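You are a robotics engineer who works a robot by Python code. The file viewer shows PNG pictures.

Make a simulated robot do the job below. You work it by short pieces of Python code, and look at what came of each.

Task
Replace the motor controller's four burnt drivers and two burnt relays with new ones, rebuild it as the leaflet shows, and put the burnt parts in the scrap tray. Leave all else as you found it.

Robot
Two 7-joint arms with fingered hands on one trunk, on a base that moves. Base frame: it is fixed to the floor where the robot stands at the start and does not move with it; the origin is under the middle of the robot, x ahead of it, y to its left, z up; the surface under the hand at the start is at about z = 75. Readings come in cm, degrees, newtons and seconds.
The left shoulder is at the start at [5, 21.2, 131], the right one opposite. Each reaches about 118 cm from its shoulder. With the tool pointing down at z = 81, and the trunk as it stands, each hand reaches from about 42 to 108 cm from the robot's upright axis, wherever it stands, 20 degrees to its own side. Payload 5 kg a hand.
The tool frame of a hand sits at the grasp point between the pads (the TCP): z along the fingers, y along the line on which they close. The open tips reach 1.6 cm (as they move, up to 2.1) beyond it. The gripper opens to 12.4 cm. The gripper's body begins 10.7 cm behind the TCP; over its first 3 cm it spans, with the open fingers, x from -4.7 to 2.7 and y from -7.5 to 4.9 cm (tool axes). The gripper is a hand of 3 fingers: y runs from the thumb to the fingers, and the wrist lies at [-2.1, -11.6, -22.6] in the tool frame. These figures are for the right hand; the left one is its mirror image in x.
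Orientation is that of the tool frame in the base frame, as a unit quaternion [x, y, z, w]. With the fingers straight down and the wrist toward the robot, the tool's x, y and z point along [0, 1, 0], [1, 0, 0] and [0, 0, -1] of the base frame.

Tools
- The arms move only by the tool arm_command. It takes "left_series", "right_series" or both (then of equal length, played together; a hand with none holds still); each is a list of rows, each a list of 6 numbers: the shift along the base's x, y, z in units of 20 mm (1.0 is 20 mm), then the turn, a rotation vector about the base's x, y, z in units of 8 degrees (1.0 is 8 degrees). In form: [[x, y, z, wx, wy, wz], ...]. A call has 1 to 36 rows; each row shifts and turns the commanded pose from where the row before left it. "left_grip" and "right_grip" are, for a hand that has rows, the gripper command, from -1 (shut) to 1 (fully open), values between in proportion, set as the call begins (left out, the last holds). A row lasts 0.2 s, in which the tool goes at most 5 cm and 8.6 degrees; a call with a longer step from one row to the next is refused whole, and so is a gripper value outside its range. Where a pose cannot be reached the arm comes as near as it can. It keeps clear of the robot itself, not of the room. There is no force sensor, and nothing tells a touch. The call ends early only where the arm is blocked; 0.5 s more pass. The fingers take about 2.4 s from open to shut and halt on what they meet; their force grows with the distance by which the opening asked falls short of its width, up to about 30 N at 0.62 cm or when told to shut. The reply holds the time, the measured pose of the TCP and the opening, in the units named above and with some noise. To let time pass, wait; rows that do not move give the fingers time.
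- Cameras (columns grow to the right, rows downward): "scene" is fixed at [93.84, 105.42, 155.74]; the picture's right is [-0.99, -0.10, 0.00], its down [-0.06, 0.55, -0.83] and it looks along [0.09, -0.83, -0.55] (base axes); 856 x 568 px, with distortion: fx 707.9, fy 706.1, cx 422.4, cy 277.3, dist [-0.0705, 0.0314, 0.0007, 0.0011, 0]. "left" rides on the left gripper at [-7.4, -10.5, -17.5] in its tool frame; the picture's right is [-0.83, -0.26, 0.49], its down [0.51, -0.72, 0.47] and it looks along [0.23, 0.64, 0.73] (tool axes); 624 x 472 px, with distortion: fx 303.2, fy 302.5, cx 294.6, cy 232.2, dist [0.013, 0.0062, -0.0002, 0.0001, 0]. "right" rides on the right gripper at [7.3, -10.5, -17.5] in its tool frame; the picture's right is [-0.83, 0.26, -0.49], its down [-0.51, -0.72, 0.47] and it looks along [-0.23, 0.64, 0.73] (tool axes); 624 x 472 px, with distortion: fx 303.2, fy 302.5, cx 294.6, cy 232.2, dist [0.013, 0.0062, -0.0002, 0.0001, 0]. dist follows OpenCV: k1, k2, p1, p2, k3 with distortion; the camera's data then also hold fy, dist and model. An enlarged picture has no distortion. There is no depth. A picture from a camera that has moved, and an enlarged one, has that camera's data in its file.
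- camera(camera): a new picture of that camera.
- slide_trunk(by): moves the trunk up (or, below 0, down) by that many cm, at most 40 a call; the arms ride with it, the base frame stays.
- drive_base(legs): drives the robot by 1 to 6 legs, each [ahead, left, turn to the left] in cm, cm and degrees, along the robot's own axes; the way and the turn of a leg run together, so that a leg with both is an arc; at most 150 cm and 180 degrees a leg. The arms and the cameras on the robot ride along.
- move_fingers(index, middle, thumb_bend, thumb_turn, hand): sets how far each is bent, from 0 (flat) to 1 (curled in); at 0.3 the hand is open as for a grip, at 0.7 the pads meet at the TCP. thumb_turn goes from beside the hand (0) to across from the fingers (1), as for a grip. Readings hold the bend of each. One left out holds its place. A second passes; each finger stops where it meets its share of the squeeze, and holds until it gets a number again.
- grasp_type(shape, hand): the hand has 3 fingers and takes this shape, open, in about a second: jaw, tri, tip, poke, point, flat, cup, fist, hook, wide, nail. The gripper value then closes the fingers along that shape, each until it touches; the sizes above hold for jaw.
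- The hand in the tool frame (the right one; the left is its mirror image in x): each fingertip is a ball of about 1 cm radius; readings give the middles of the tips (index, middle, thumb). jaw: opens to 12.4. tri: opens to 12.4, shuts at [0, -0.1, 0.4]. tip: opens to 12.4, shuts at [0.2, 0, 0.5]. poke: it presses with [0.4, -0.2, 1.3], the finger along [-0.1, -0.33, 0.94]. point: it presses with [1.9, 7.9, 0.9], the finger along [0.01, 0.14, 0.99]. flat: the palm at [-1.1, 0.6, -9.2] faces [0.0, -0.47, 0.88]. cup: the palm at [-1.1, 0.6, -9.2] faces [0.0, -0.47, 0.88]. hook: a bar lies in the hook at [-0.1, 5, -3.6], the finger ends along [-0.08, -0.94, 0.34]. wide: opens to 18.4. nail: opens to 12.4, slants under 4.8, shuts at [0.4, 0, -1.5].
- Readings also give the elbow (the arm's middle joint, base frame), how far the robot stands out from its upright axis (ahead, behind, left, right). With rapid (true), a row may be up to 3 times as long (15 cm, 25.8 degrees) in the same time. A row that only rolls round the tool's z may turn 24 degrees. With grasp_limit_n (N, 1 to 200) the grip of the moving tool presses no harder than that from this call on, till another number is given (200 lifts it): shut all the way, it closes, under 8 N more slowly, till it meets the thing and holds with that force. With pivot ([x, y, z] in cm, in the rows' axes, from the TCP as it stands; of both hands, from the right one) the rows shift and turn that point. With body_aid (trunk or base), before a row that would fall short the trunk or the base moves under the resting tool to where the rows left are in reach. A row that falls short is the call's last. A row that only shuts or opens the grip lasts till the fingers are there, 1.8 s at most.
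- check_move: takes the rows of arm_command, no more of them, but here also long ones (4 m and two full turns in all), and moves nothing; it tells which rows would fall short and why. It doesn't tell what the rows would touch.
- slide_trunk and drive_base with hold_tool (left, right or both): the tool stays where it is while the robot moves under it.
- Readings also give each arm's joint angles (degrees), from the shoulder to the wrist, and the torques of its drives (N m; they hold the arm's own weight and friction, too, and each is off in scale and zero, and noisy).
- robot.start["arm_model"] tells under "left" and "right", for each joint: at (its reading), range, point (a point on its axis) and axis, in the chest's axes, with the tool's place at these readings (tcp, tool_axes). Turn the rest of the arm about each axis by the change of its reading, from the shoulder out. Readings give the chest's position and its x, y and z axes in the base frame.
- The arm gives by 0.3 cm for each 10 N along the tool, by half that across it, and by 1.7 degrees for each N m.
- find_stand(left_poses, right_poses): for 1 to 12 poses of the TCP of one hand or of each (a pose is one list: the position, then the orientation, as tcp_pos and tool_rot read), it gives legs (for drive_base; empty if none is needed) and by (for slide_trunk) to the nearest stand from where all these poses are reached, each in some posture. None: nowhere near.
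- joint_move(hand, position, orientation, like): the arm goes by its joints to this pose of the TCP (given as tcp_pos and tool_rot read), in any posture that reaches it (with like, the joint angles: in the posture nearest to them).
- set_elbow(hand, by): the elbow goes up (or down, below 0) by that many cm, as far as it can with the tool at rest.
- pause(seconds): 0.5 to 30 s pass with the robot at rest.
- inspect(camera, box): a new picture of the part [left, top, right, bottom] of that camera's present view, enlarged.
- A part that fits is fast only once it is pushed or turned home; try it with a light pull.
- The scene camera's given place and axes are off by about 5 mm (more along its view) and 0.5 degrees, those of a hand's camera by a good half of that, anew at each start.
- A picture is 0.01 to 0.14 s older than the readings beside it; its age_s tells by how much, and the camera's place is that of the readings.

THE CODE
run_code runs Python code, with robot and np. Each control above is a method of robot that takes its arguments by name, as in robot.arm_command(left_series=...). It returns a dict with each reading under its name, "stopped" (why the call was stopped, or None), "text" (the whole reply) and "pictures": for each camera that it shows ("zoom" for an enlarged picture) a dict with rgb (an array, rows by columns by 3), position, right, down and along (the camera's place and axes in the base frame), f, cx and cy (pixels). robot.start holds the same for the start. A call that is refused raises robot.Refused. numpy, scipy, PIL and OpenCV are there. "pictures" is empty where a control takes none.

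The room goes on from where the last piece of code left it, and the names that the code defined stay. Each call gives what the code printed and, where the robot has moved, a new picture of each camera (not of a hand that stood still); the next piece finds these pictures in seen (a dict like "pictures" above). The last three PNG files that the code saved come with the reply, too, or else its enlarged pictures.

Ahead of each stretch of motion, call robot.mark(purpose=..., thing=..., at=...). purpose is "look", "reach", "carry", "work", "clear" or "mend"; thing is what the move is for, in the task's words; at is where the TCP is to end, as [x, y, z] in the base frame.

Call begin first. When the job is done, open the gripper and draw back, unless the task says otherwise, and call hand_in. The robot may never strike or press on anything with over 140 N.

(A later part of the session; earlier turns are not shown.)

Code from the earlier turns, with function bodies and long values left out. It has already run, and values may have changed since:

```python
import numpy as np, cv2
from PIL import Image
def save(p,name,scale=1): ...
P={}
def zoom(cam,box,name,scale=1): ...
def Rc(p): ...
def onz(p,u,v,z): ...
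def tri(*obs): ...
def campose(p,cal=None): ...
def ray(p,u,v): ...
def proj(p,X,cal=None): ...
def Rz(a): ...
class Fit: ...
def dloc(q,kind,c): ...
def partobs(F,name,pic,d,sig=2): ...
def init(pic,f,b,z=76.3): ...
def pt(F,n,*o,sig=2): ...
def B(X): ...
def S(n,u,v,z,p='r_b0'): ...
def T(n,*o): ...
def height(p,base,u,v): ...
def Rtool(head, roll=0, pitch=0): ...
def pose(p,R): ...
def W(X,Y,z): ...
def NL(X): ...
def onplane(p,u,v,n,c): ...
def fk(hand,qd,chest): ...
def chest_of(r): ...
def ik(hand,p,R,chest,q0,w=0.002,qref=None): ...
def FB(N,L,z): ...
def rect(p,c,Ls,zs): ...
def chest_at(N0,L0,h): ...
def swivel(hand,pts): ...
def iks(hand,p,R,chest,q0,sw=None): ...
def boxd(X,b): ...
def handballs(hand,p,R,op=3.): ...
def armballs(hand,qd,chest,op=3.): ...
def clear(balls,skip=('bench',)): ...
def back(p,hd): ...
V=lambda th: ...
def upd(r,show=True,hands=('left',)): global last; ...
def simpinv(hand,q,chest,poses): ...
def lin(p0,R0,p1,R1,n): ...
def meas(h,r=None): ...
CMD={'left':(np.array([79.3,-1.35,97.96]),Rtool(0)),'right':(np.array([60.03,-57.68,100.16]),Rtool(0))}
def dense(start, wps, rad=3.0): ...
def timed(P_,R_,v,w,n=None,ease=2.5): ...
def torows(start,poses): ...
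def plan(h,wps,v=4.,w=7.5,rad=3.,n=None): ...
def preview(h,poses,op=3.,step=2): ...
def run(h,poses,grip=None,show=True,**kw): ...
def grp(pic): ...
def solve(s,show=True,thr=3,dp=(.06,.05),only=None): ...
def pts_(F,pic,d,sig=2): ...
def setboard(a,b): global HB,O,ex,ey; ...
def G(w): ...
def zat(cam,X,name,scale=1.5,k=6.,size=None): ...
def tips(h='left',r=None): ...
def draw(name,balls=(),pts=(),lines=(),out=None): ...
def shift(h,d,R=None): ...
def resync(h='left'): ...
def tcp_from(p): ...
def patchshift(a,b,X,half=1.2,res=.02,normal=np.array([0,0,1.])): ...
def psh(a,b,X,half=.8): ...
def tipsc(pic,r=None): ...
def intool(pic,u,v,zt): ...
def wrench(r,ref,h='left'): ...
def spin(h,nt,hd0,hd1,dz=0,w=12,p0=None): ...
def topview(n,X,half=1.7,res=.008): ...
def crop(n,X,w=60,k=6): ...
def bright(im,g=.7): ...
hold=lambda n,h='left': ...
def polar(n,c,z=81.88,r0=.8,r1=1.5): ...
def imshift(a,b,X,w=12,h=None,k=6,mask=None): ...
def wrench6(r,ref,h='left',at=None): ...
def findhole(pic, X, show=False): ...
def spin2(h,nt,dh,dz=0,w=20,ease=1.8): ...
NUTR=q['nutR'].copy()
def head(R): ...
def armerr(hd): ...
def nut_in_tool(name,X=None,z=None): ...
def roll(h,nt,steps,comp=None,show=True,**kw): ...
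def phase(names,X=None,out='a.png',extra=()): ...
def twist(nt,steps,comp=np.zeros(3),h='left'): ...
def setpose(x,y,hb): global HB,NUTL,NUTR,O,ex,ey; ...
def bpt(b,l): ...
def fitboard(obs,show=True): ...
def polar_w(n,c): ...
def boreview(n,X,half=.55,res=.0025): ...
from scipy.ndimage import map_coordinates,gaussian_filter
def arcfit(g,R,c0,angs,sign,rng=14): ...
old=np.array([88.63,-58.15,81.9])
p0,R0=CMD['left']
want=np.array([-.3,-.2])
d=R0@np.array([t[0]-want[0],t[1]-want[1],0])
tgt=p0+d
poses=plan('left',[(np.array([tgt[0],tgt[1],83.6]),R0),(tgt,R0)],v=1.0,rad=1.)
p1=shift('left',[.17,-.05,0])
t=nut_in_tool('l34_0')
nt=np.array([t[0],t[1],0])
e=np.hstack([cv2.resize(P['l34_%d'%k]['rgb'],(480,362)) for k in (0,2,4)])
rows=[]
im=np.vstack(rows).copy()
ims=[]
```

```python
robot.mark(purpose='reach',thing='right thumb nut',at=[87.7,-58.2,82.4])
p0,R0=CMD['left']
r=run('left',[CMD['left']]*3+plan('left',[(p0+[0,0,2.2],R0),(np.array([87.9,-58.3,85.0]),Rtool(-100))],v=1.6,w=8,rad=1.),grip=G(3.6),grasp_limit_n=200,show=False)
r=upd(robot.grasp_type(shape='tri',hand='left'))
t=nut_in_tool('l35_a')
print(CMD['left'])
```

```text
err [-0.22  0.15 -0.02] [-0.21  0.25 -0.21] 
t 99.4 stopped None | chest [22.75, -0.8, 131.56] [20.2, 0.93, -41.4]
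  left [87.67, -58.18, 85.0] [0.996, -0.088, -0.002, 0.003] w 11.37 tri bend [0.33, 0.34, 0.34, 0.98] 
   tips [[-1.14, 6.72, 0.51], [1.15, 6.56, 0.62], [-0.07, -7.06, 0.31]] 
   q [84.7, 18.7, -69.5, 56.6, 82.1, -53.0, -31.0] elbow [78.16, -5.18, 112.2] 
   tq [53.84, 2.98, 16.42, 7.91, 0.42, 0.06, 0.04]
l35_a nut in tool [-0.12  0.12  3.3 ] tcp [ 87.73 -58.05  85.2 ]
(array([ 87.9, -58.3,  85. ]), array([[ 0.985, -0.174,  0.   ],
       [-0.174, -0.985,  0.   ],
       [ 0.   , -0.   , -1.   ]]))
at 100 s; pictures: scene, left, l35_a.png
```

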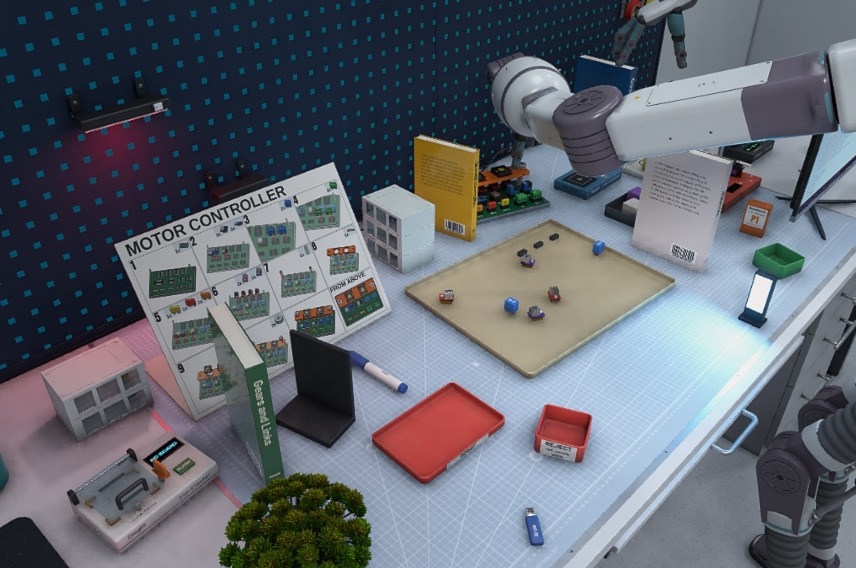

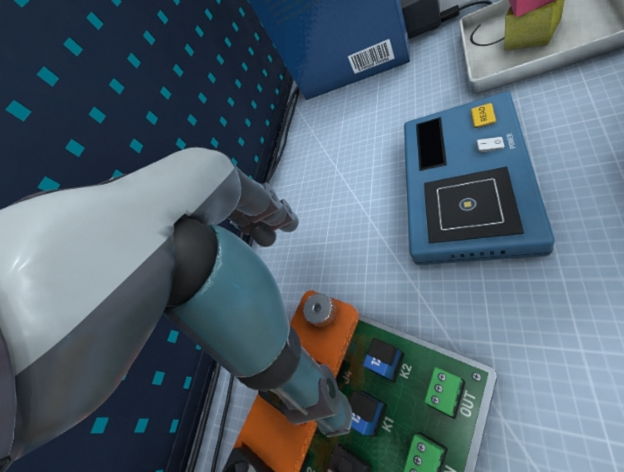

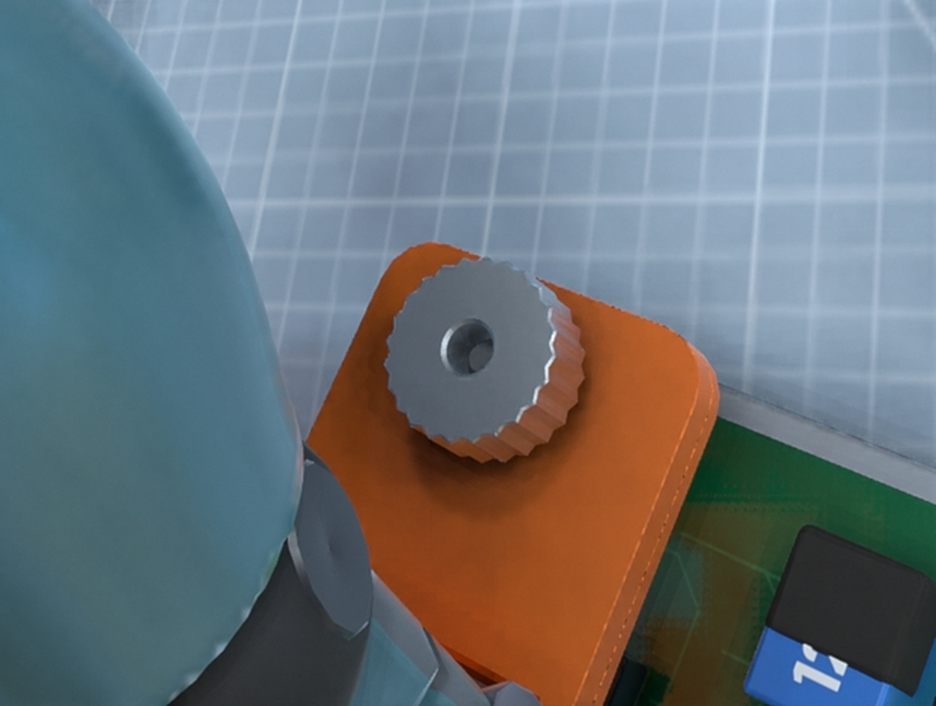

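```python
R1=Rtool(-100,0,3); a=np.array([87.8,-58.17,82.3])
poses=plan('left',[(a+[0,0,2.0],R1)],n=8); 
poses+= [(a+[0,0,z],R1) for z in (1.4,.7,.25,0)]
r=run('left',poses,grip=G(2.9))
ref=last; t=nut_in_tool('l36_a'); zat('right',NUTR,'r36_a',1.5,6)
```

```text
t 104.4 stopped None | chest [22.77, -0.81, 131.5] [20.2, 0.93, -41.4]
  left [87.61, -57.95, 82.43] [0.996, -0.087, -0.001, -0.025] w 2.98 tri bend [0.61, 0.61, 0.6, 1.0] 
   tips [[-1.25, 2.39, 0.46], [1.25, 2.41, 0.51], [0.0, -2.48, 0.27]] 
   q [85.1, 16.8, -71.9, 52.9, 82.2, -53.3, -31.6] elbow [77.19, -6.63, 112.17] 
   tq [53.81, 2.1, 15.73, 7.72, 0.34, 0.01, 0.03]
  err [-0.19  0.22  0.13] [-0.09  0.38  0.03] 
l36_a nut in tool [-0.04  0.27  0.59] tcp [ 87.6  -57.76  82.51]
at 104 s; pictures: scene, left, l36_a.png, r36_a.png
```

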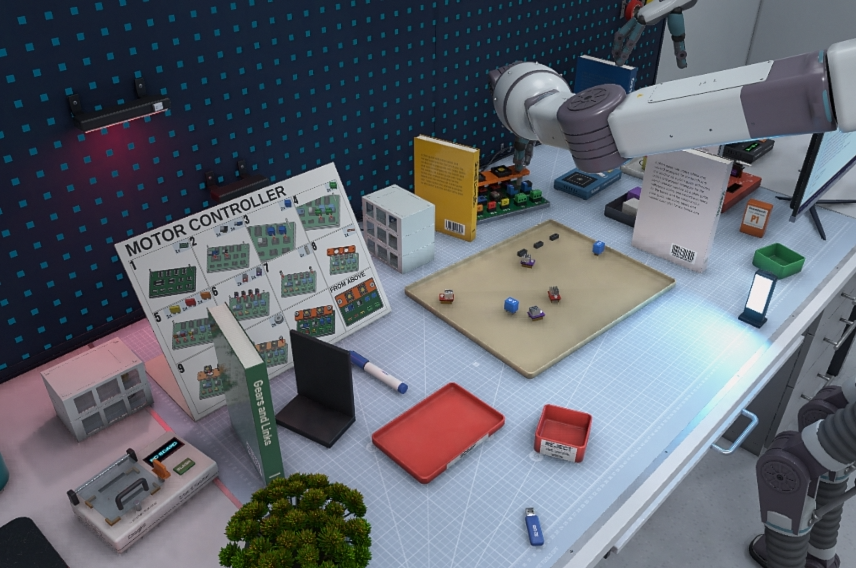

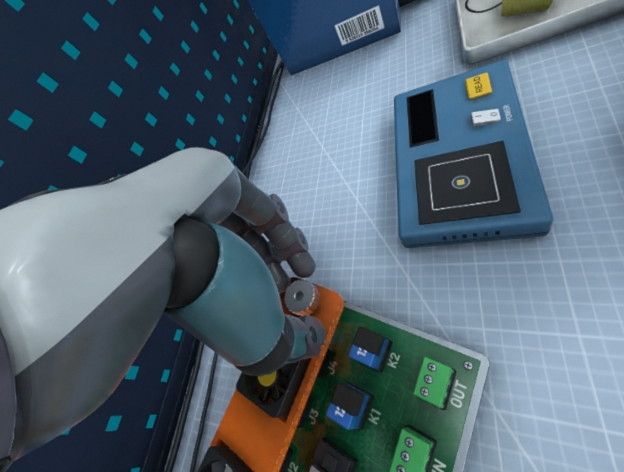

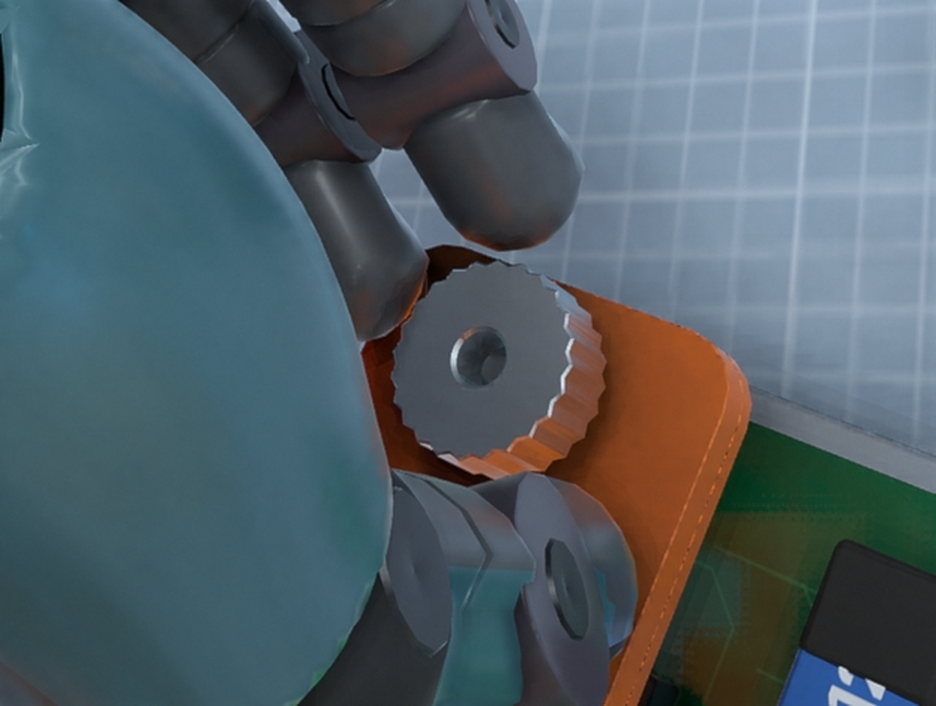

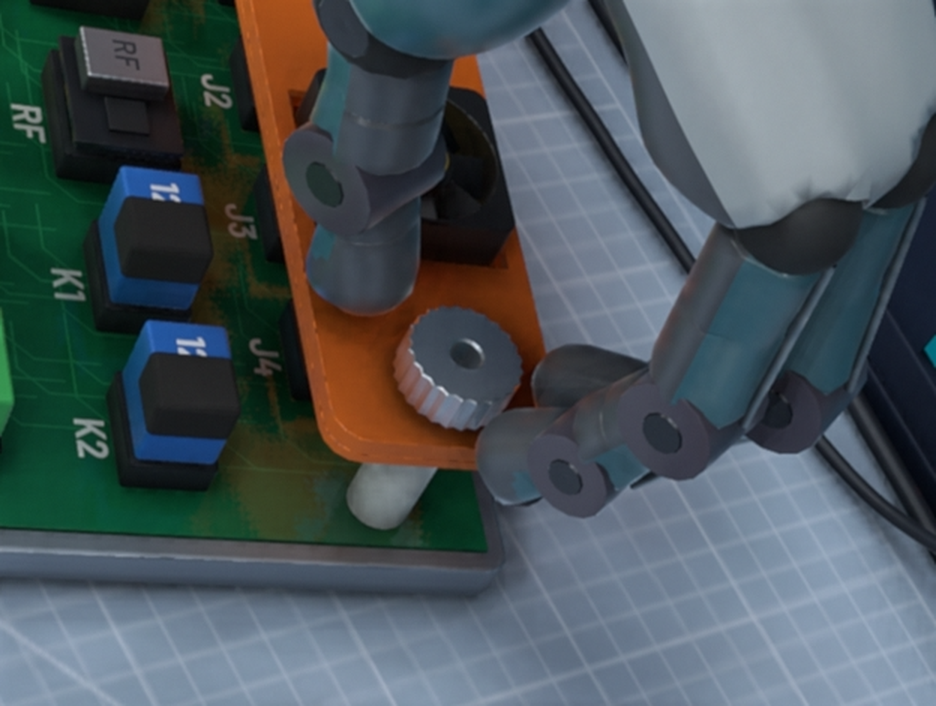

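```python
r=run('left',[shift('left',[0,-.03,-.25]),shift('left',[0,-.05,-.5])])
print(wrench(last,ref)); t=nut_in_tool('l37_a'); zat('right',NUTR,'r37_a',1.5,6)
```

```text
t 105.3 stopped None | chest [22.69, -0.88, 131.58] [20.2, 0.92, -41.4]
  left [87.57, -58.21, 82.31] [0.996, -0.088, 0.0, -0.021] w 3.07 tri bend [0.61, 0.61, 0.6, 1.0] 
   tips [[-1.25, 2.39, 0.46], [1.19, 2.42, 0.42], [0.0, -2.48, 0.27]] 
   q [84.8, 16.6, -71.7, 52.6, 82.2, -52.9, -32.1] elbow [77.06, -6.7, 111.8] 
   tq [47.52, 4.48, 12.68, 4.86, -0.32, -1.12, -0.11]
  err [-0.23  0.01  0.51] [-0.56  0.31 -0.09] 
(array([ 0.553,  2.797, -6.563]), array([-0.039, -0.336,  0.252, -0.479,  0.056, -0.037, -0.008]))
l37_a nut in tool [0.01 0.09 0.48] tcp [ 87.58 -58.15  82.39]
at 107 s; pictures: scene, l37_a.png, r37_a.png
```

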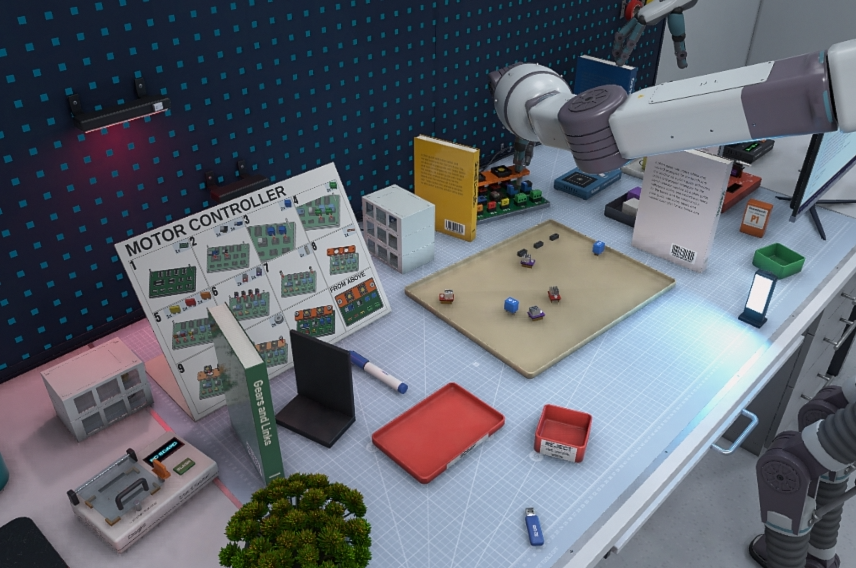

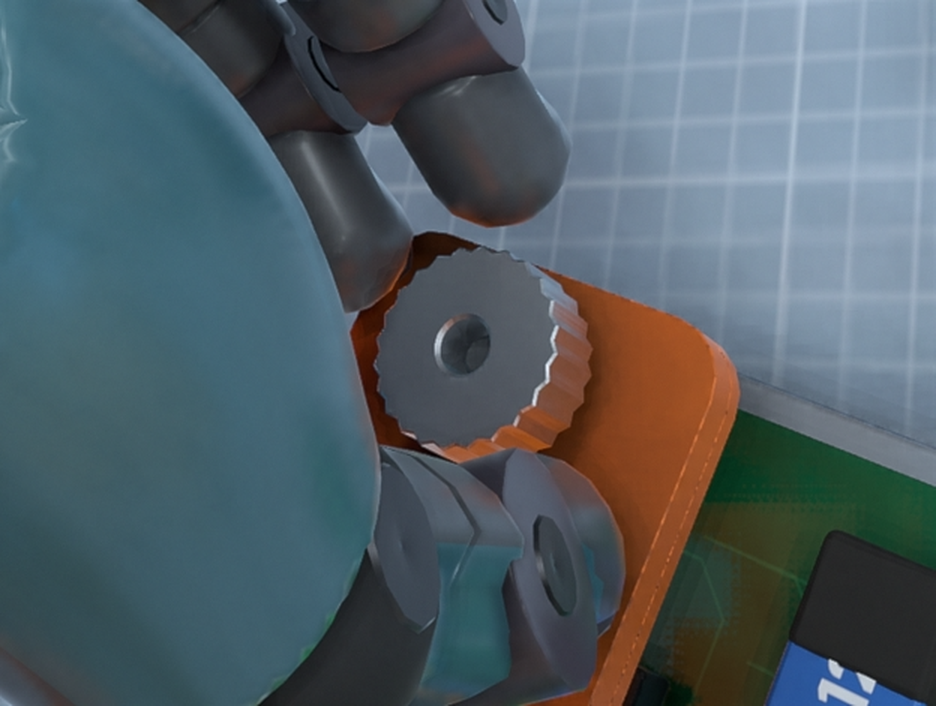

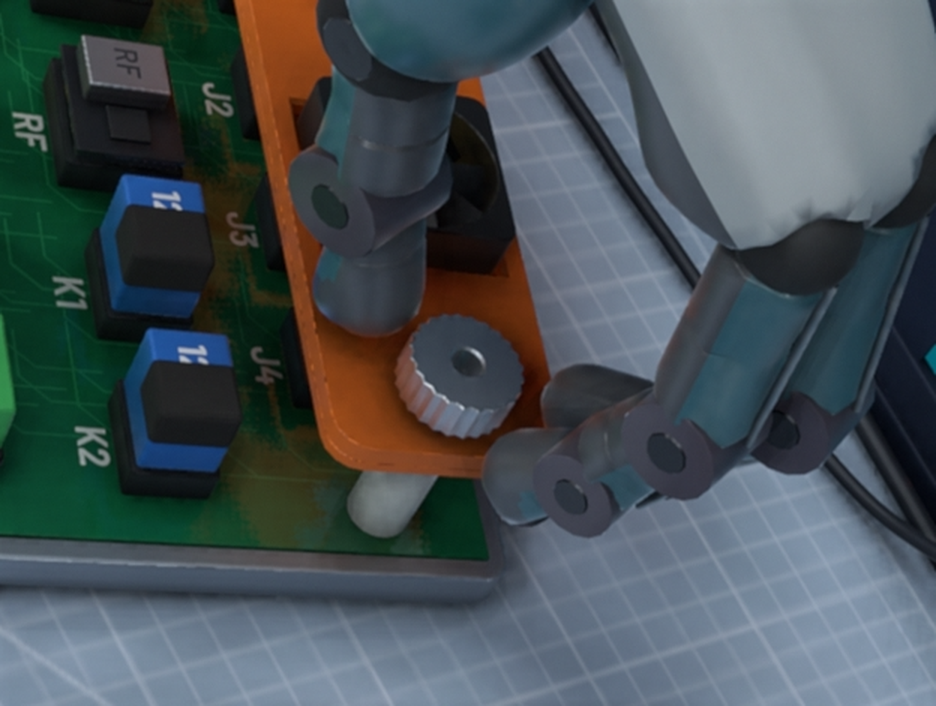

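```python
robot.mark(purpose='work',thing='right thumb nut',at=[87.6,-58.2,82.3])
r=run('left',[shift('left',[0,.05,.1])]*4,grip=-1,grasp_limit_n=14)
t=nut_in_tool('l38_0'); print(wrench(last,ref)[0])
nt=np.array([0,.12,0.45])
for k in range(1,4):
    r=run('left',twist(nt,[5.],comp=[-.012,.012,0]),show=False); print(r['left_grip_width'],np.array(r['left_fingertips']).tolist(),wrench(last,ref)[0])
    nut_in_tool('l38_%d'%k)
def phaseplot(names,X=None,ex_=()):
    X=NUTR if X is None else X; rows=[]
    for n in names:
        im=bright(polar(n,findhole(n,X),r0=.9,r1=1.5)).copy(); cv2.putText(im,n,(5,20),0,.6,(255,255,0),2); rows.append(im)
    im=np.vstack(rows).copy()
    for a in range(0,360,15): cv2.line(im,(a*4,0),(a*4,im.shape[0]),(0,255,0),1)
    if ex_:
        e=np.hstack([cv2.resize(P[k]['rgb'],(480,362)) for k in ex_]); im=np.vstack([im,np.pad(e,((0,0),(0,1440-e.shape[1]),(0,0)))])
    Image.fromarray(im).save('a.png')
phaseplot(['l37_a']+['l38_%d'%k for k in range(4)],ex_=['l38_0','l38_2','l38_3'])
```

```text
t 108.1 stopped None | chest [22.7, -0.87, 131.57] [20.21, 0.93, -41.4]
  left [87.64, -58.01, 82.36] [0.996, -0.087, 0.0, -0.023] w 0.79 tri bend [0.66, 0.67, 0.66, 1.0] 
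   tips [[-1.35, 1.39, 0.67], [1.29, 1.34, 0.44], [0.0, -1.88, 0.39]] 
   q [84.9, 16.8, -71.6, 52.9, 82.2, -53.1, -31.8] elbow [77.22, -6.52, 111.63] 
   tq [48.31, 3.02, 12.66, 5.31, -0.31, -0.94, -0.18]
  err [-0.16  0.16  0.46] [-0.33  0.29  0.02] 
l38_0 nut in tool [-0.04  0.2   0.47] tcp [ 87.54 -57.96  82.38]
[ 0.374  1.557 -6.556]
  err [-0.09  0.4   0.69] [-0.25 -0.09  0.18] 
0.32 [[-1.42, 1.41, 0.7], [1.26, 0.96, 0.42], [0.06, -1.19, 0.36]] [ -1.066  -4.287 -12.716]
l38_1 nut in tool [-0.12  0.48  0.74] tcp [ 87.73 -57.57  82.67]
  err [-0.05  0.25  0.78] [ 0.09  0.12 -0.34] 
0.28 [[-1.31, 1.25, 0.64], [1.25, 0.74, 0.35], [0.36, -1.08, 0.26]] [  0.123  -4.008 -13.162]
l38_2 nut in tool [-0.1   0.36  0.79] tcp [ 87.73 -57.79  82.71]
  err [0.02 0.22 0.76] [-0.02 -0.02 -0.07] 
0.35 [[-1.37, 1.22, 0.77], [1.33, 0.92, 0.43], [0.19, -1.38, 0.3]] [  0.484  -5.281 -15.051]
l38_3 nut in tool [-0.19  0.29  0.74] tcp [ 87.82 -57.78  82.65]
at 110 s; pictures: scene, left, l38_2.png, l38_3.png, a.png
```

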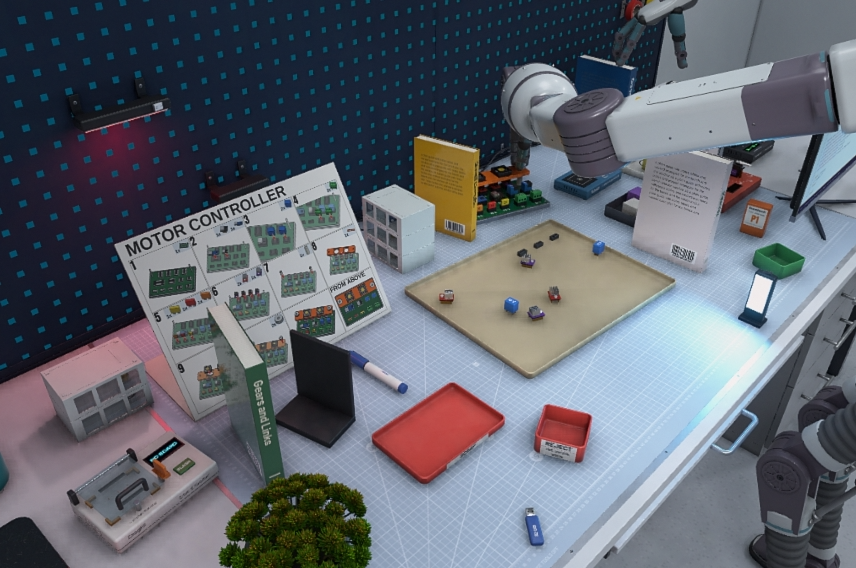

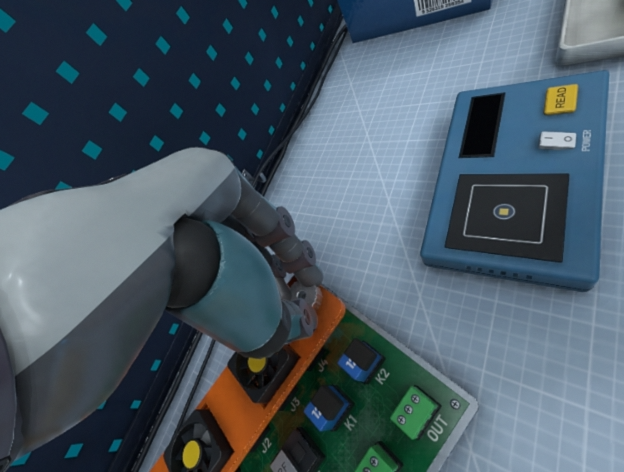

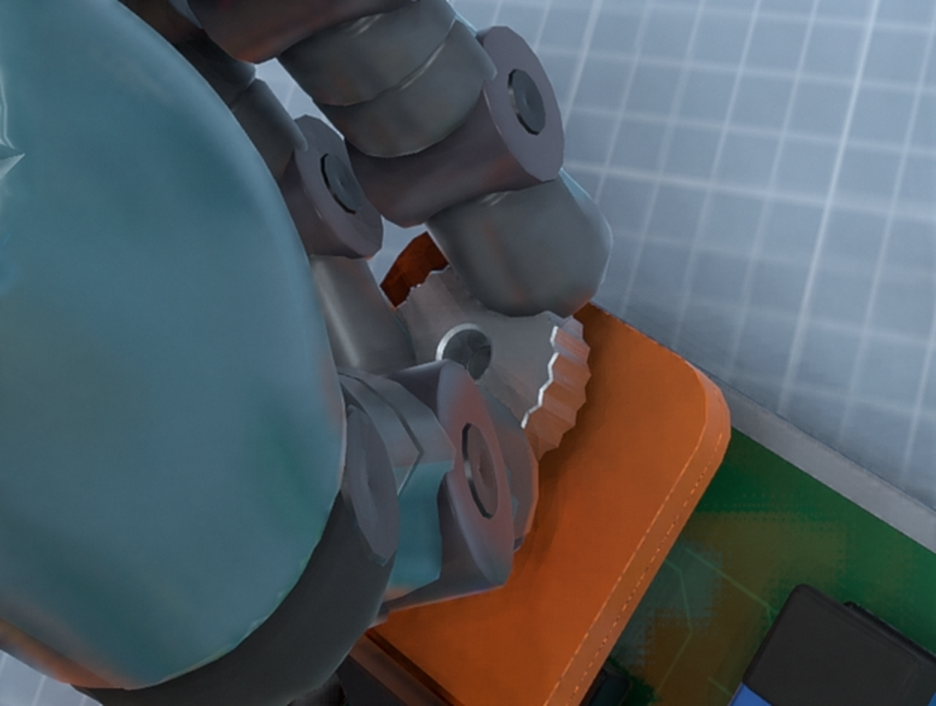

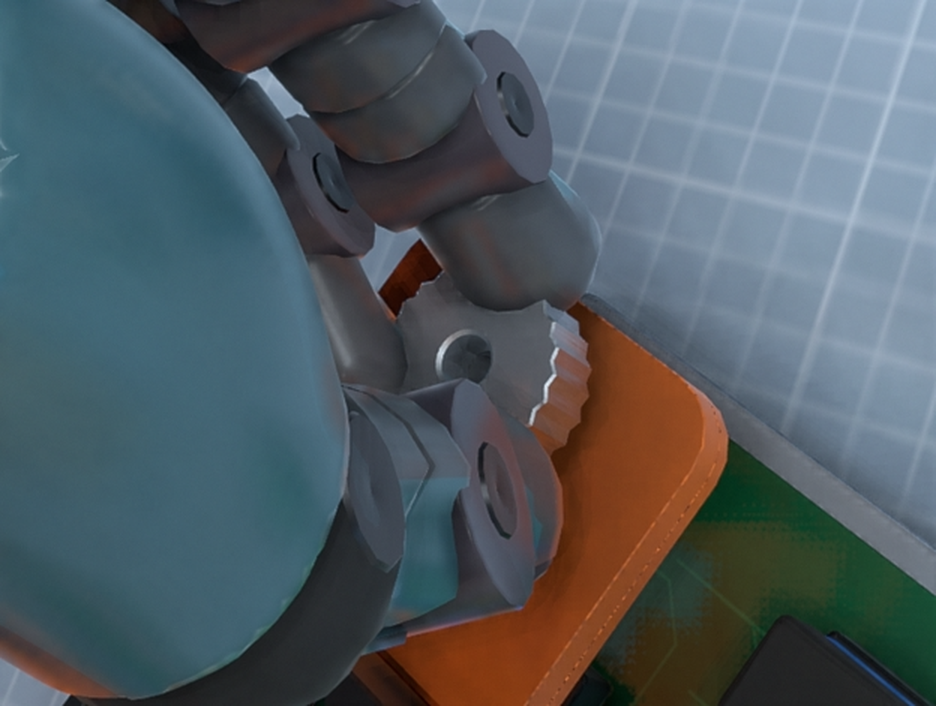

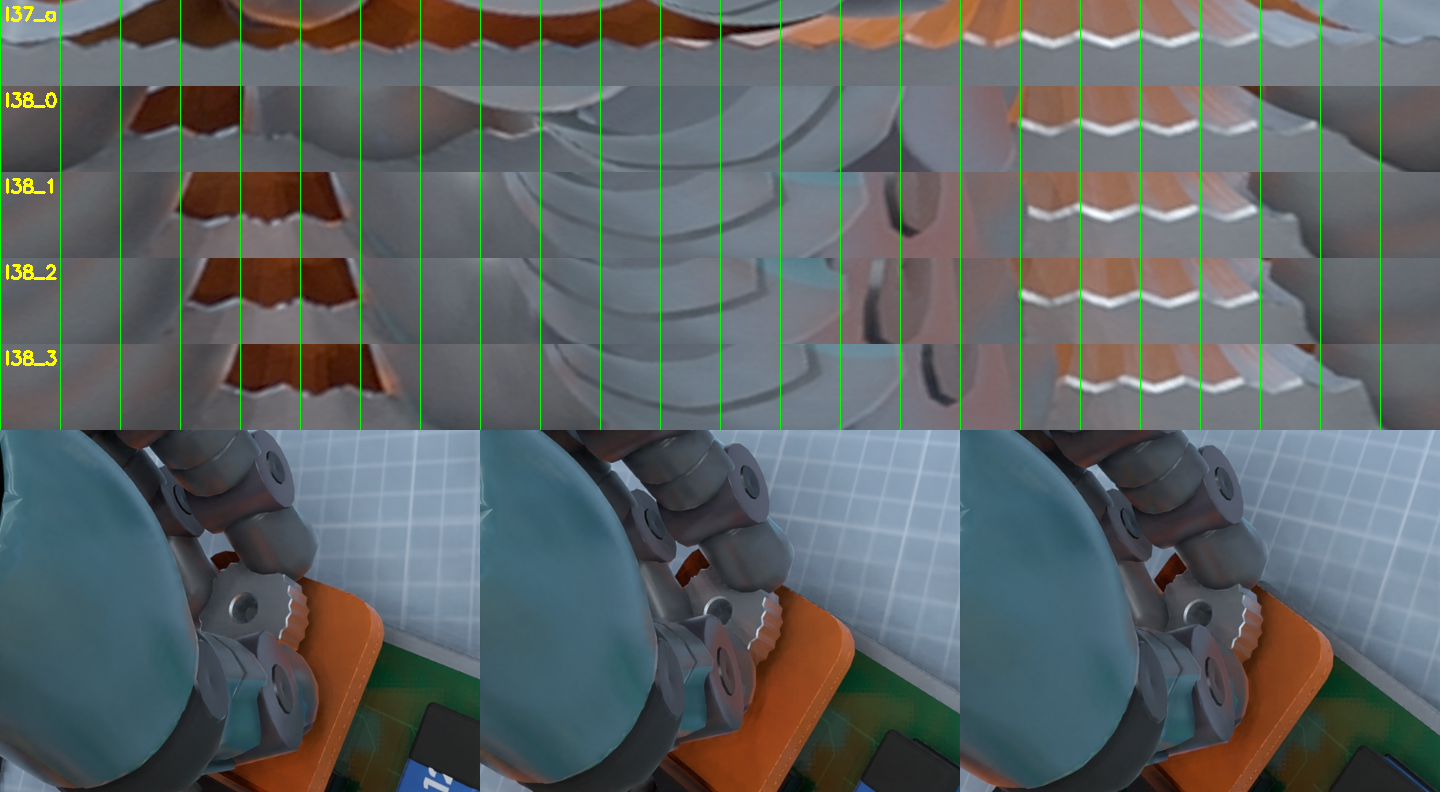

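```python
for k in range(4,9):
    r=run('left',twist(nt,[5.],comp=[-.012,.012,0]),show=False); print(r['left_grip_width'],np.array(r['left_fingertips']).tolist(),wrench(last,ref)[0])
    nut_in_tool('l38_%d'%k)
phaseplot(['l38_%d'%k for k in range(2,9)],ex_=['l38_4','l38_6','l38_8'])
```

```text
err [-0.02  0.25  0.74] [-0.12 -0.04 -0.24] 
0.35 [[-1.37, 1.29, 0.65], [1.35, 0.69, 0.28], [0.38, -1.07, 0.22]] [  1.427  -6.673 -16.371]
l38_4 nut in tool [-0.1   0.41  0.84] tcp [ 87.72 -57.68  82.77]
  err [-0.05  0.1   0.75] [-0.2  -0.19 -0.17] 
0.12 [[-1.42, 1.26, 0.72], [1.4, 0.81, 0.29], [0.45, -1.11, 0.14]] [  0.499  -5.33  -13.772]
l38_5 nut in tool [-0.1   0.31  0.78] tcp [ 87.6  -57.84  82.7 ]
  err [-0.04  0.12  0.75] [-0.06 -0.18 -0.42] 
0.22 [[-1.42, 1.18, 0.54], [1.3, 0.8, 0.32], [0.54, -1.13, 0.2]] [  0.661  -4.71  -14.103]
l38_6 nut in tool [-0.1   0.34  0.83] tcp [ 87.51 -57.96  82.75]
  err [0.07 0.14 0.73] [-0.05 -0.09  0.07] 
0.07 [[-1.55, 1.29, 0.68], [1.34, 0.84, 0.39], [0.28, -1.41, 0.43]] [ -0.738  -2.465 -12.769]
l38_7 nut in tool [-0.25  0.28  0.71] tcp [ 87.62 -57.82  82.63]
  err [-0.09  0.26  0.83] [-0.2  -0.26 -0.1 ] 
0.03 [[-1.55, 1.29, 0.68], [1.32, 0.72, 0.28], [0.24, -1.19, 0.27]] [  3.826  -7.74  -15.203]
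l38_8 nut in tool [-0.15  0.33  0.7 ] tcp [ 87.5  -57.73  82.61]
at 114 s; pictures: scene, left, l38_7.png, l38_8.png, a.png
```

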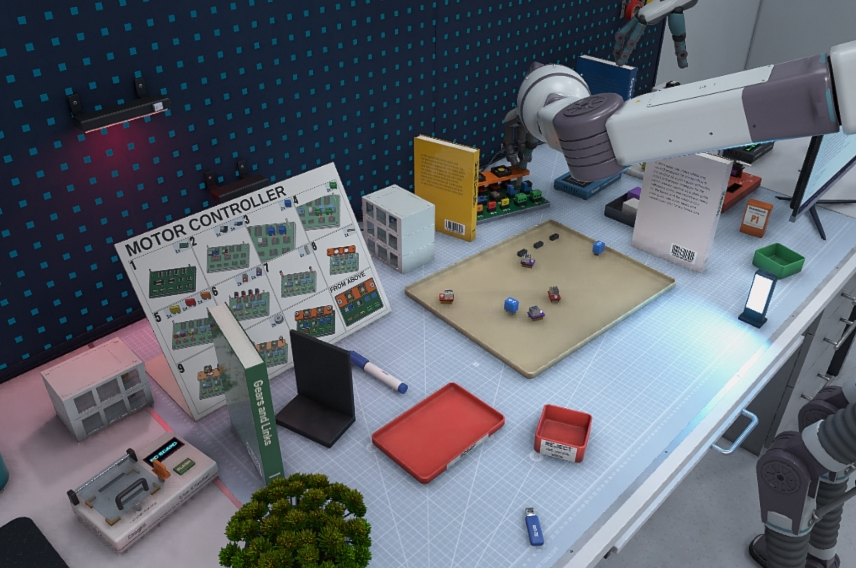

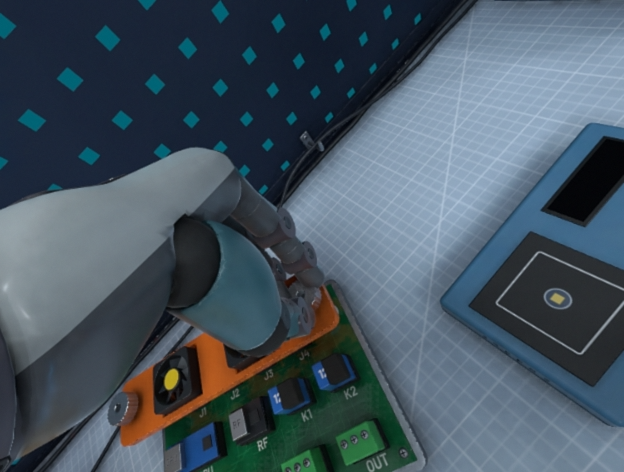

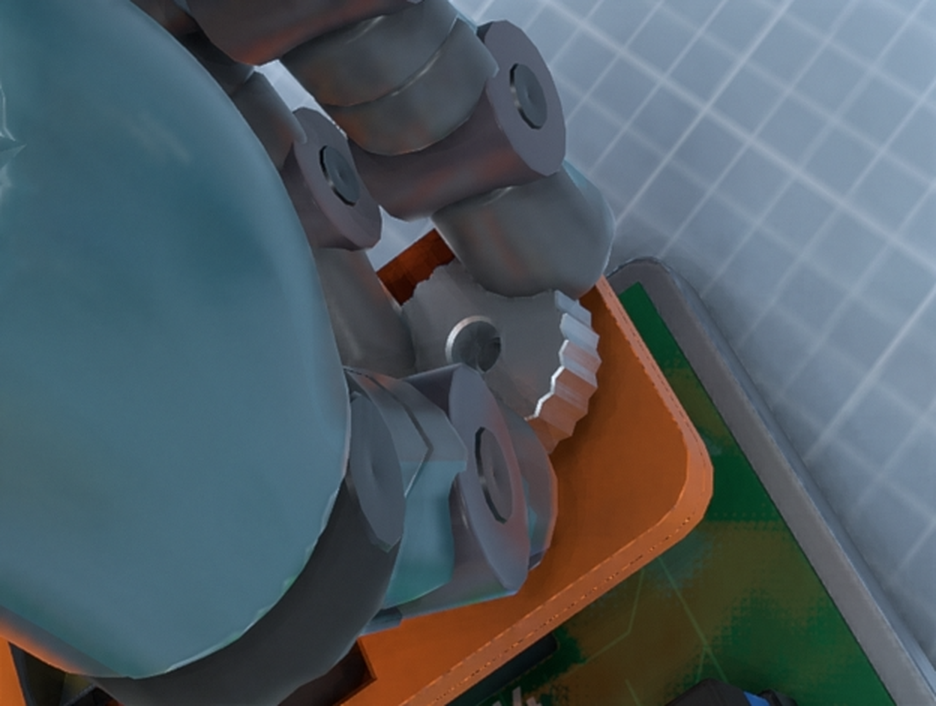

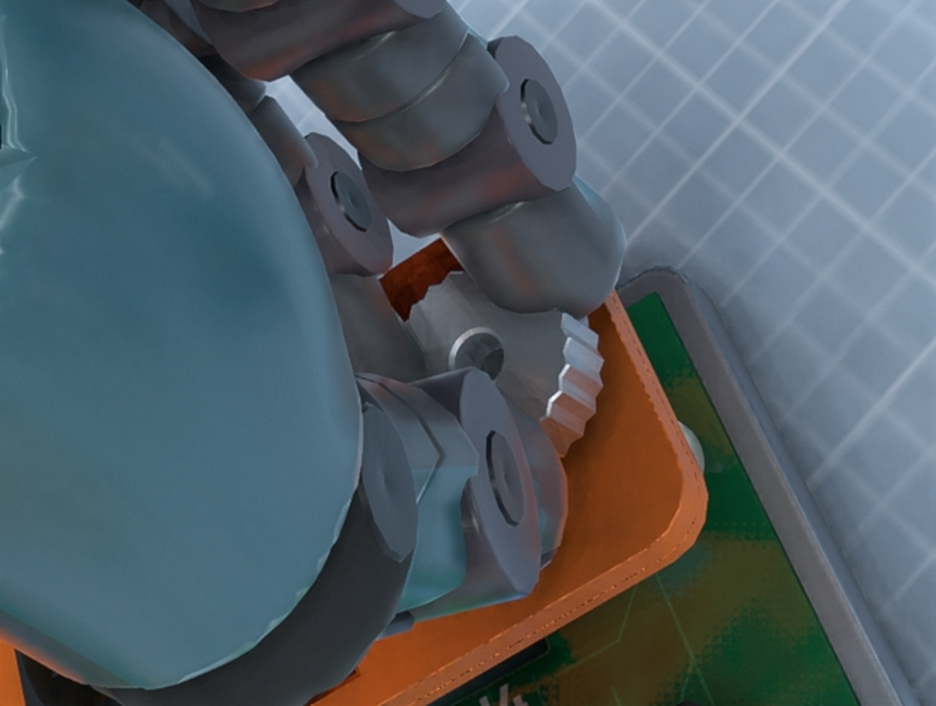

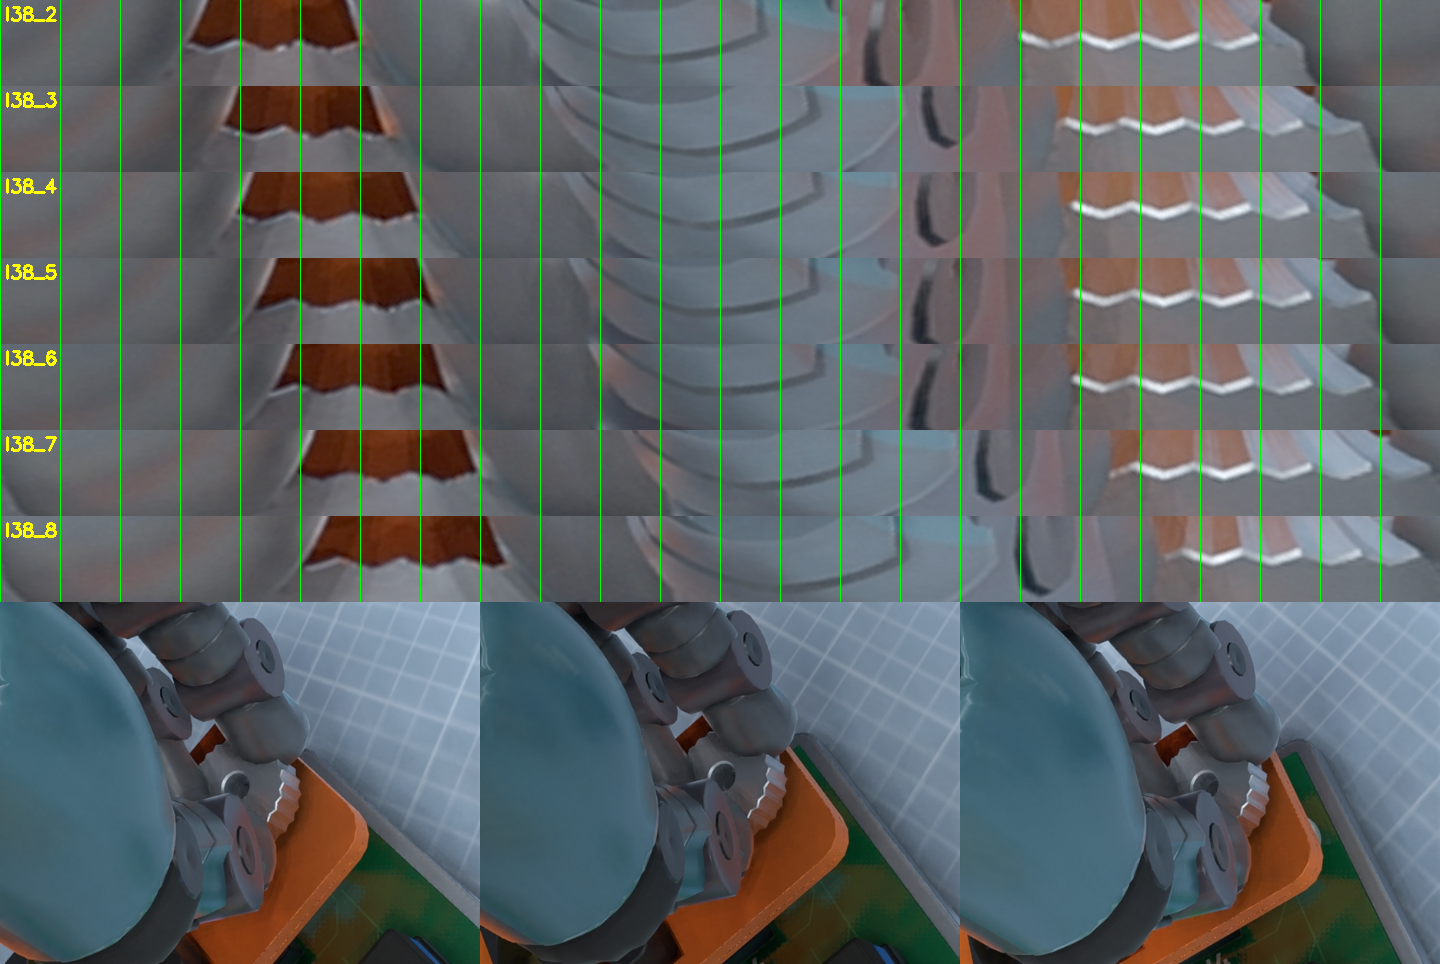

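```python
poses=twist(nt,[5,8,8,8,8,5],comp=[-.1,.1,0]); preview('left',poses)
r=run('left',poses,show=False); print(r['left_grip_width'],np.array(r['left_fingertips']).tolist(),wrench(last,ref)[0],r['left_joint angles'],r['text'].split('\n')[18:19])
nut_in_tool('l39_0')
phaseplot(['l38_8','l39_0'],ex_=['l38_8','l39_0'])
preview('left',twist(nt,[5,8,8,8,8,8,5],comp=[-.1,.1,0]))
```

```text
rows 6 min clearance (np.float64(7.3), 'wbook') at row 5 final q [ 83.  13. -75.  64.  29. -76.  77.] elbow [ 62.933  41.553 109.97 ] min j4 64 max|j6| 76
  err [0.12 0.08 1.05] [ 0.14 -0.23 -0.24] 
0.02 [[-1.41, 1.12, 0.82], [1.25, 0.74, 0.43], [0.79, -0.56, 0.03]] [ -2.595  -0.398 -17.489] [83.5, 13.4, -75.0, 64.6, 30.0, -76.8, 76.9] ['right_elbow: [4.71, -64.78, 140.53]']
l39_0 nut in tool [-0.21  0.02  0.92] tcp [ 87.56 -57.96  82.82]
rows 7 min clearance (np.float64(5.0), 'wbook') at row 5 final q [ 85.  -2. -69.  40.  26. -97. 112.] elbow [ 63.783  28.948 111.628] min j4 40 max|j6| 97
at 115 s; pictures: scene, left, l39_0.png, a.png
```

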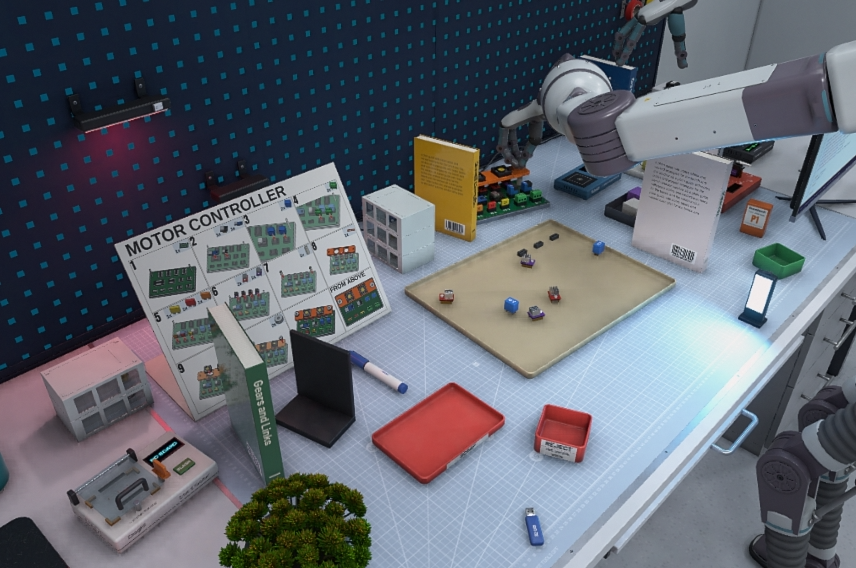

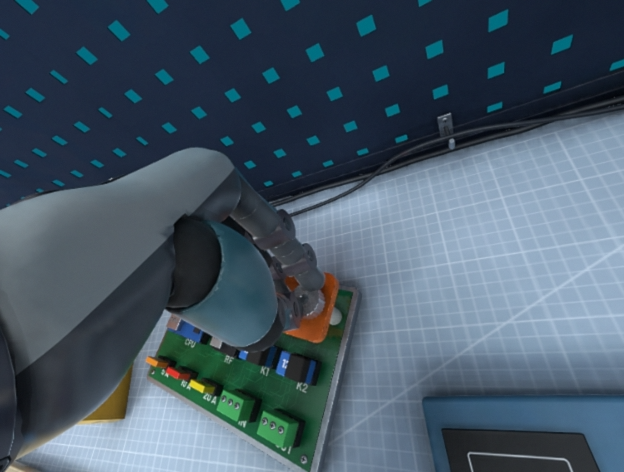

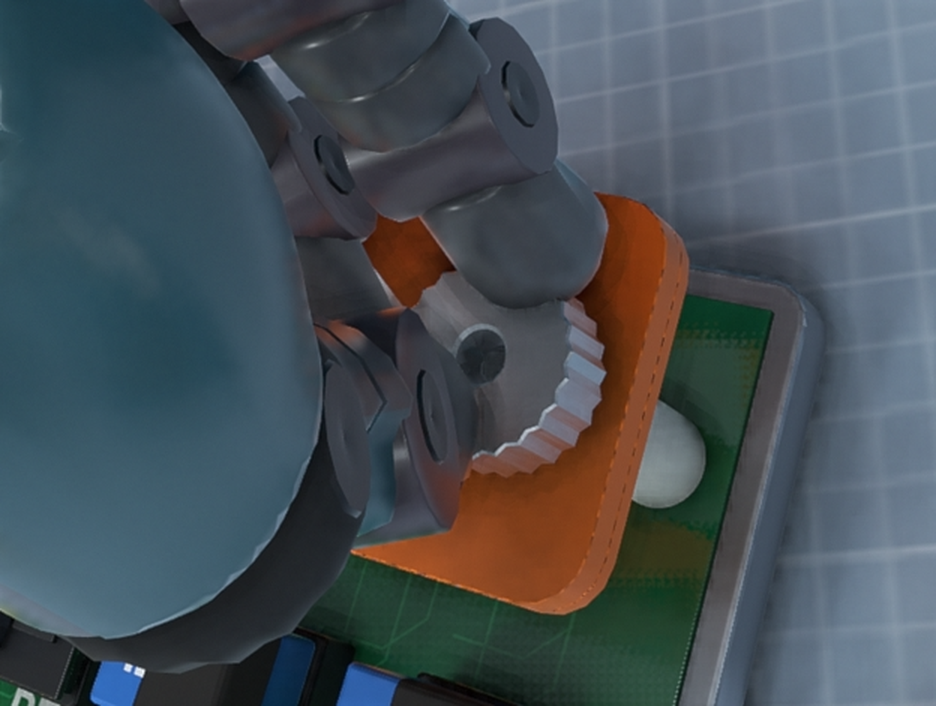

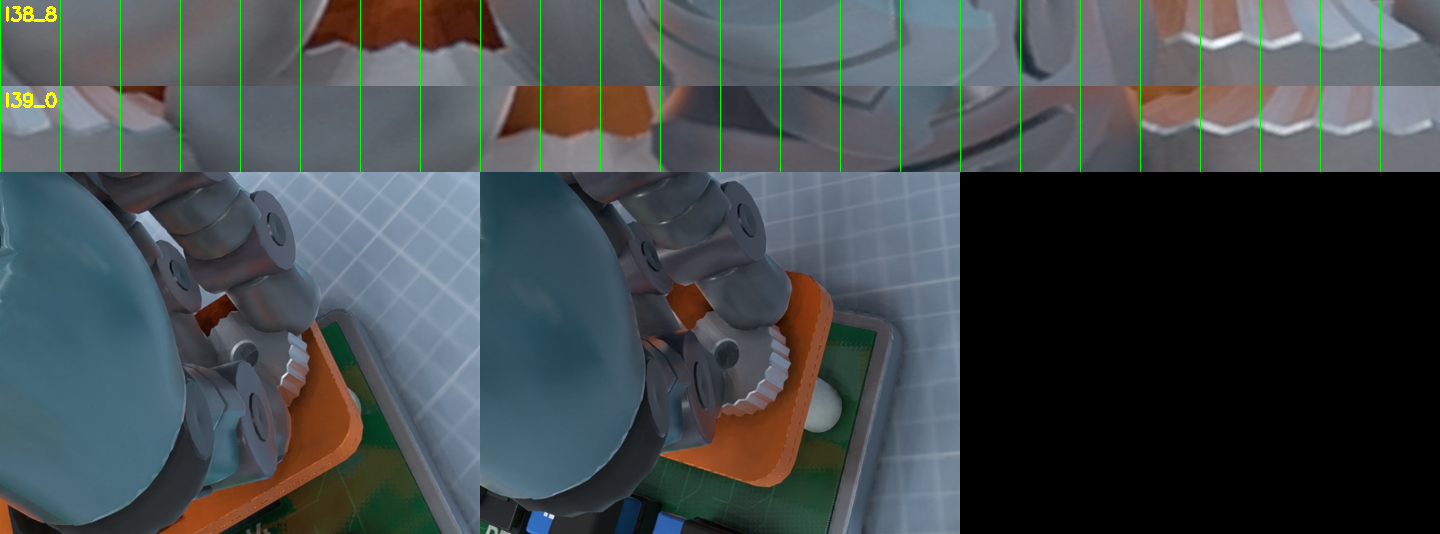

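```python
hd=np.degrees(np.arctan2(CMD['left'][1][1,1],CMD['left'][1][0,1])); print(hd,CMD['left'][0])
R1=Rtool(hd,0,1.5); p1=CMD['left'][0].copy(); p1[2]=82.15
robot.mark(purpose='mend',thing='right thumb nut',at=[87.6,-58.1,82.3])
r=run('left',[(p1+[0,0,.2],R1),(p1+[0,0,.1],R1),(p1,R1),(p1,R1)],grip=G(2.7),grasp_limit_n=200)
t=nut_in_tool('l40_0'); zat('left',NUTR,'l40_z',1.5,6)
phaseplot(['l37_a','l40_0','l40_z'])
def boredepth(n,X=None):
    im,t=boreview(n,NUTR if X is None else X); g=gaussian_filter(np.log(cv2.cvtColor(im,cv2.COLOR_RGB2GRAY).astype(float)+5),2)
    a=arcfit(g,128,(222,228),np.radians(np.arange(-130,-50,2.)),1,34)
    b=arcfit(g,80,(a[0],a[1]+167*t-2+8),np.radians(np.arange(-150,-30,2.)),-1,22)
    gg=np.clip((g-np.percentile(g,1))/(np.percentile(g,90)-np.percentile(g,1))*255,0,255).astype(np.uint8); o=np.dstack([gg]*3)
    cv2.circle(o,(int(a[0]),int(a[1])),128,(0,255,0),1); cv2.circle(o,(int(b[0]),int(b[1])),80,(255,0,0),1)
    print(n,'rise cm',round((b[1]-a[1]-(167*t-2))*.0025/t,3)); return o
Image.fromarray(np.hstack([boredepth(n) for n in ['l35_a','l37_a','l40_z']])).save('b.png')
```

```text
-17.999999999999993 [ 87.496 -58.039  81.9  ]
t 116.7 stopped None | chest [22.62, -1.06, 131.49] [20.2, 0.93, -41.4]
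  left [87.29, -57.9, 82.47] [0.81, 0.587, -0.007, -0.011] w 3.0 tri bend [0.59, 0.6, 0.6, 1.0] 
   tips [[-1.22, 2.72, 0.5], [1.2, 2.62, 0.47], [0.05, -2.89, 0.38]] 
   q [83.1, 13.6, -75.5, 65.8, 28.2, -76.9, 78.6] elbow [75.24, -8.47, 110.09] 
   tq [48.71, 0.83, 14.92, 6.92, -0.88, -0.67, -0.05]
  err [-0.21  0.14  0.32] [ 0.08 -0.04 -0.14] 
l40_0 nut in tool [-0.14  0.25  0.51] tcp [ 87.32 -57.9   82.42]
l35_a rise cm 0.0
l37_a rise cm -0.004
l40_z rise cm 0.013
at 117 s; pictures: scene, left, l40_z.png, a.png, b.png
```

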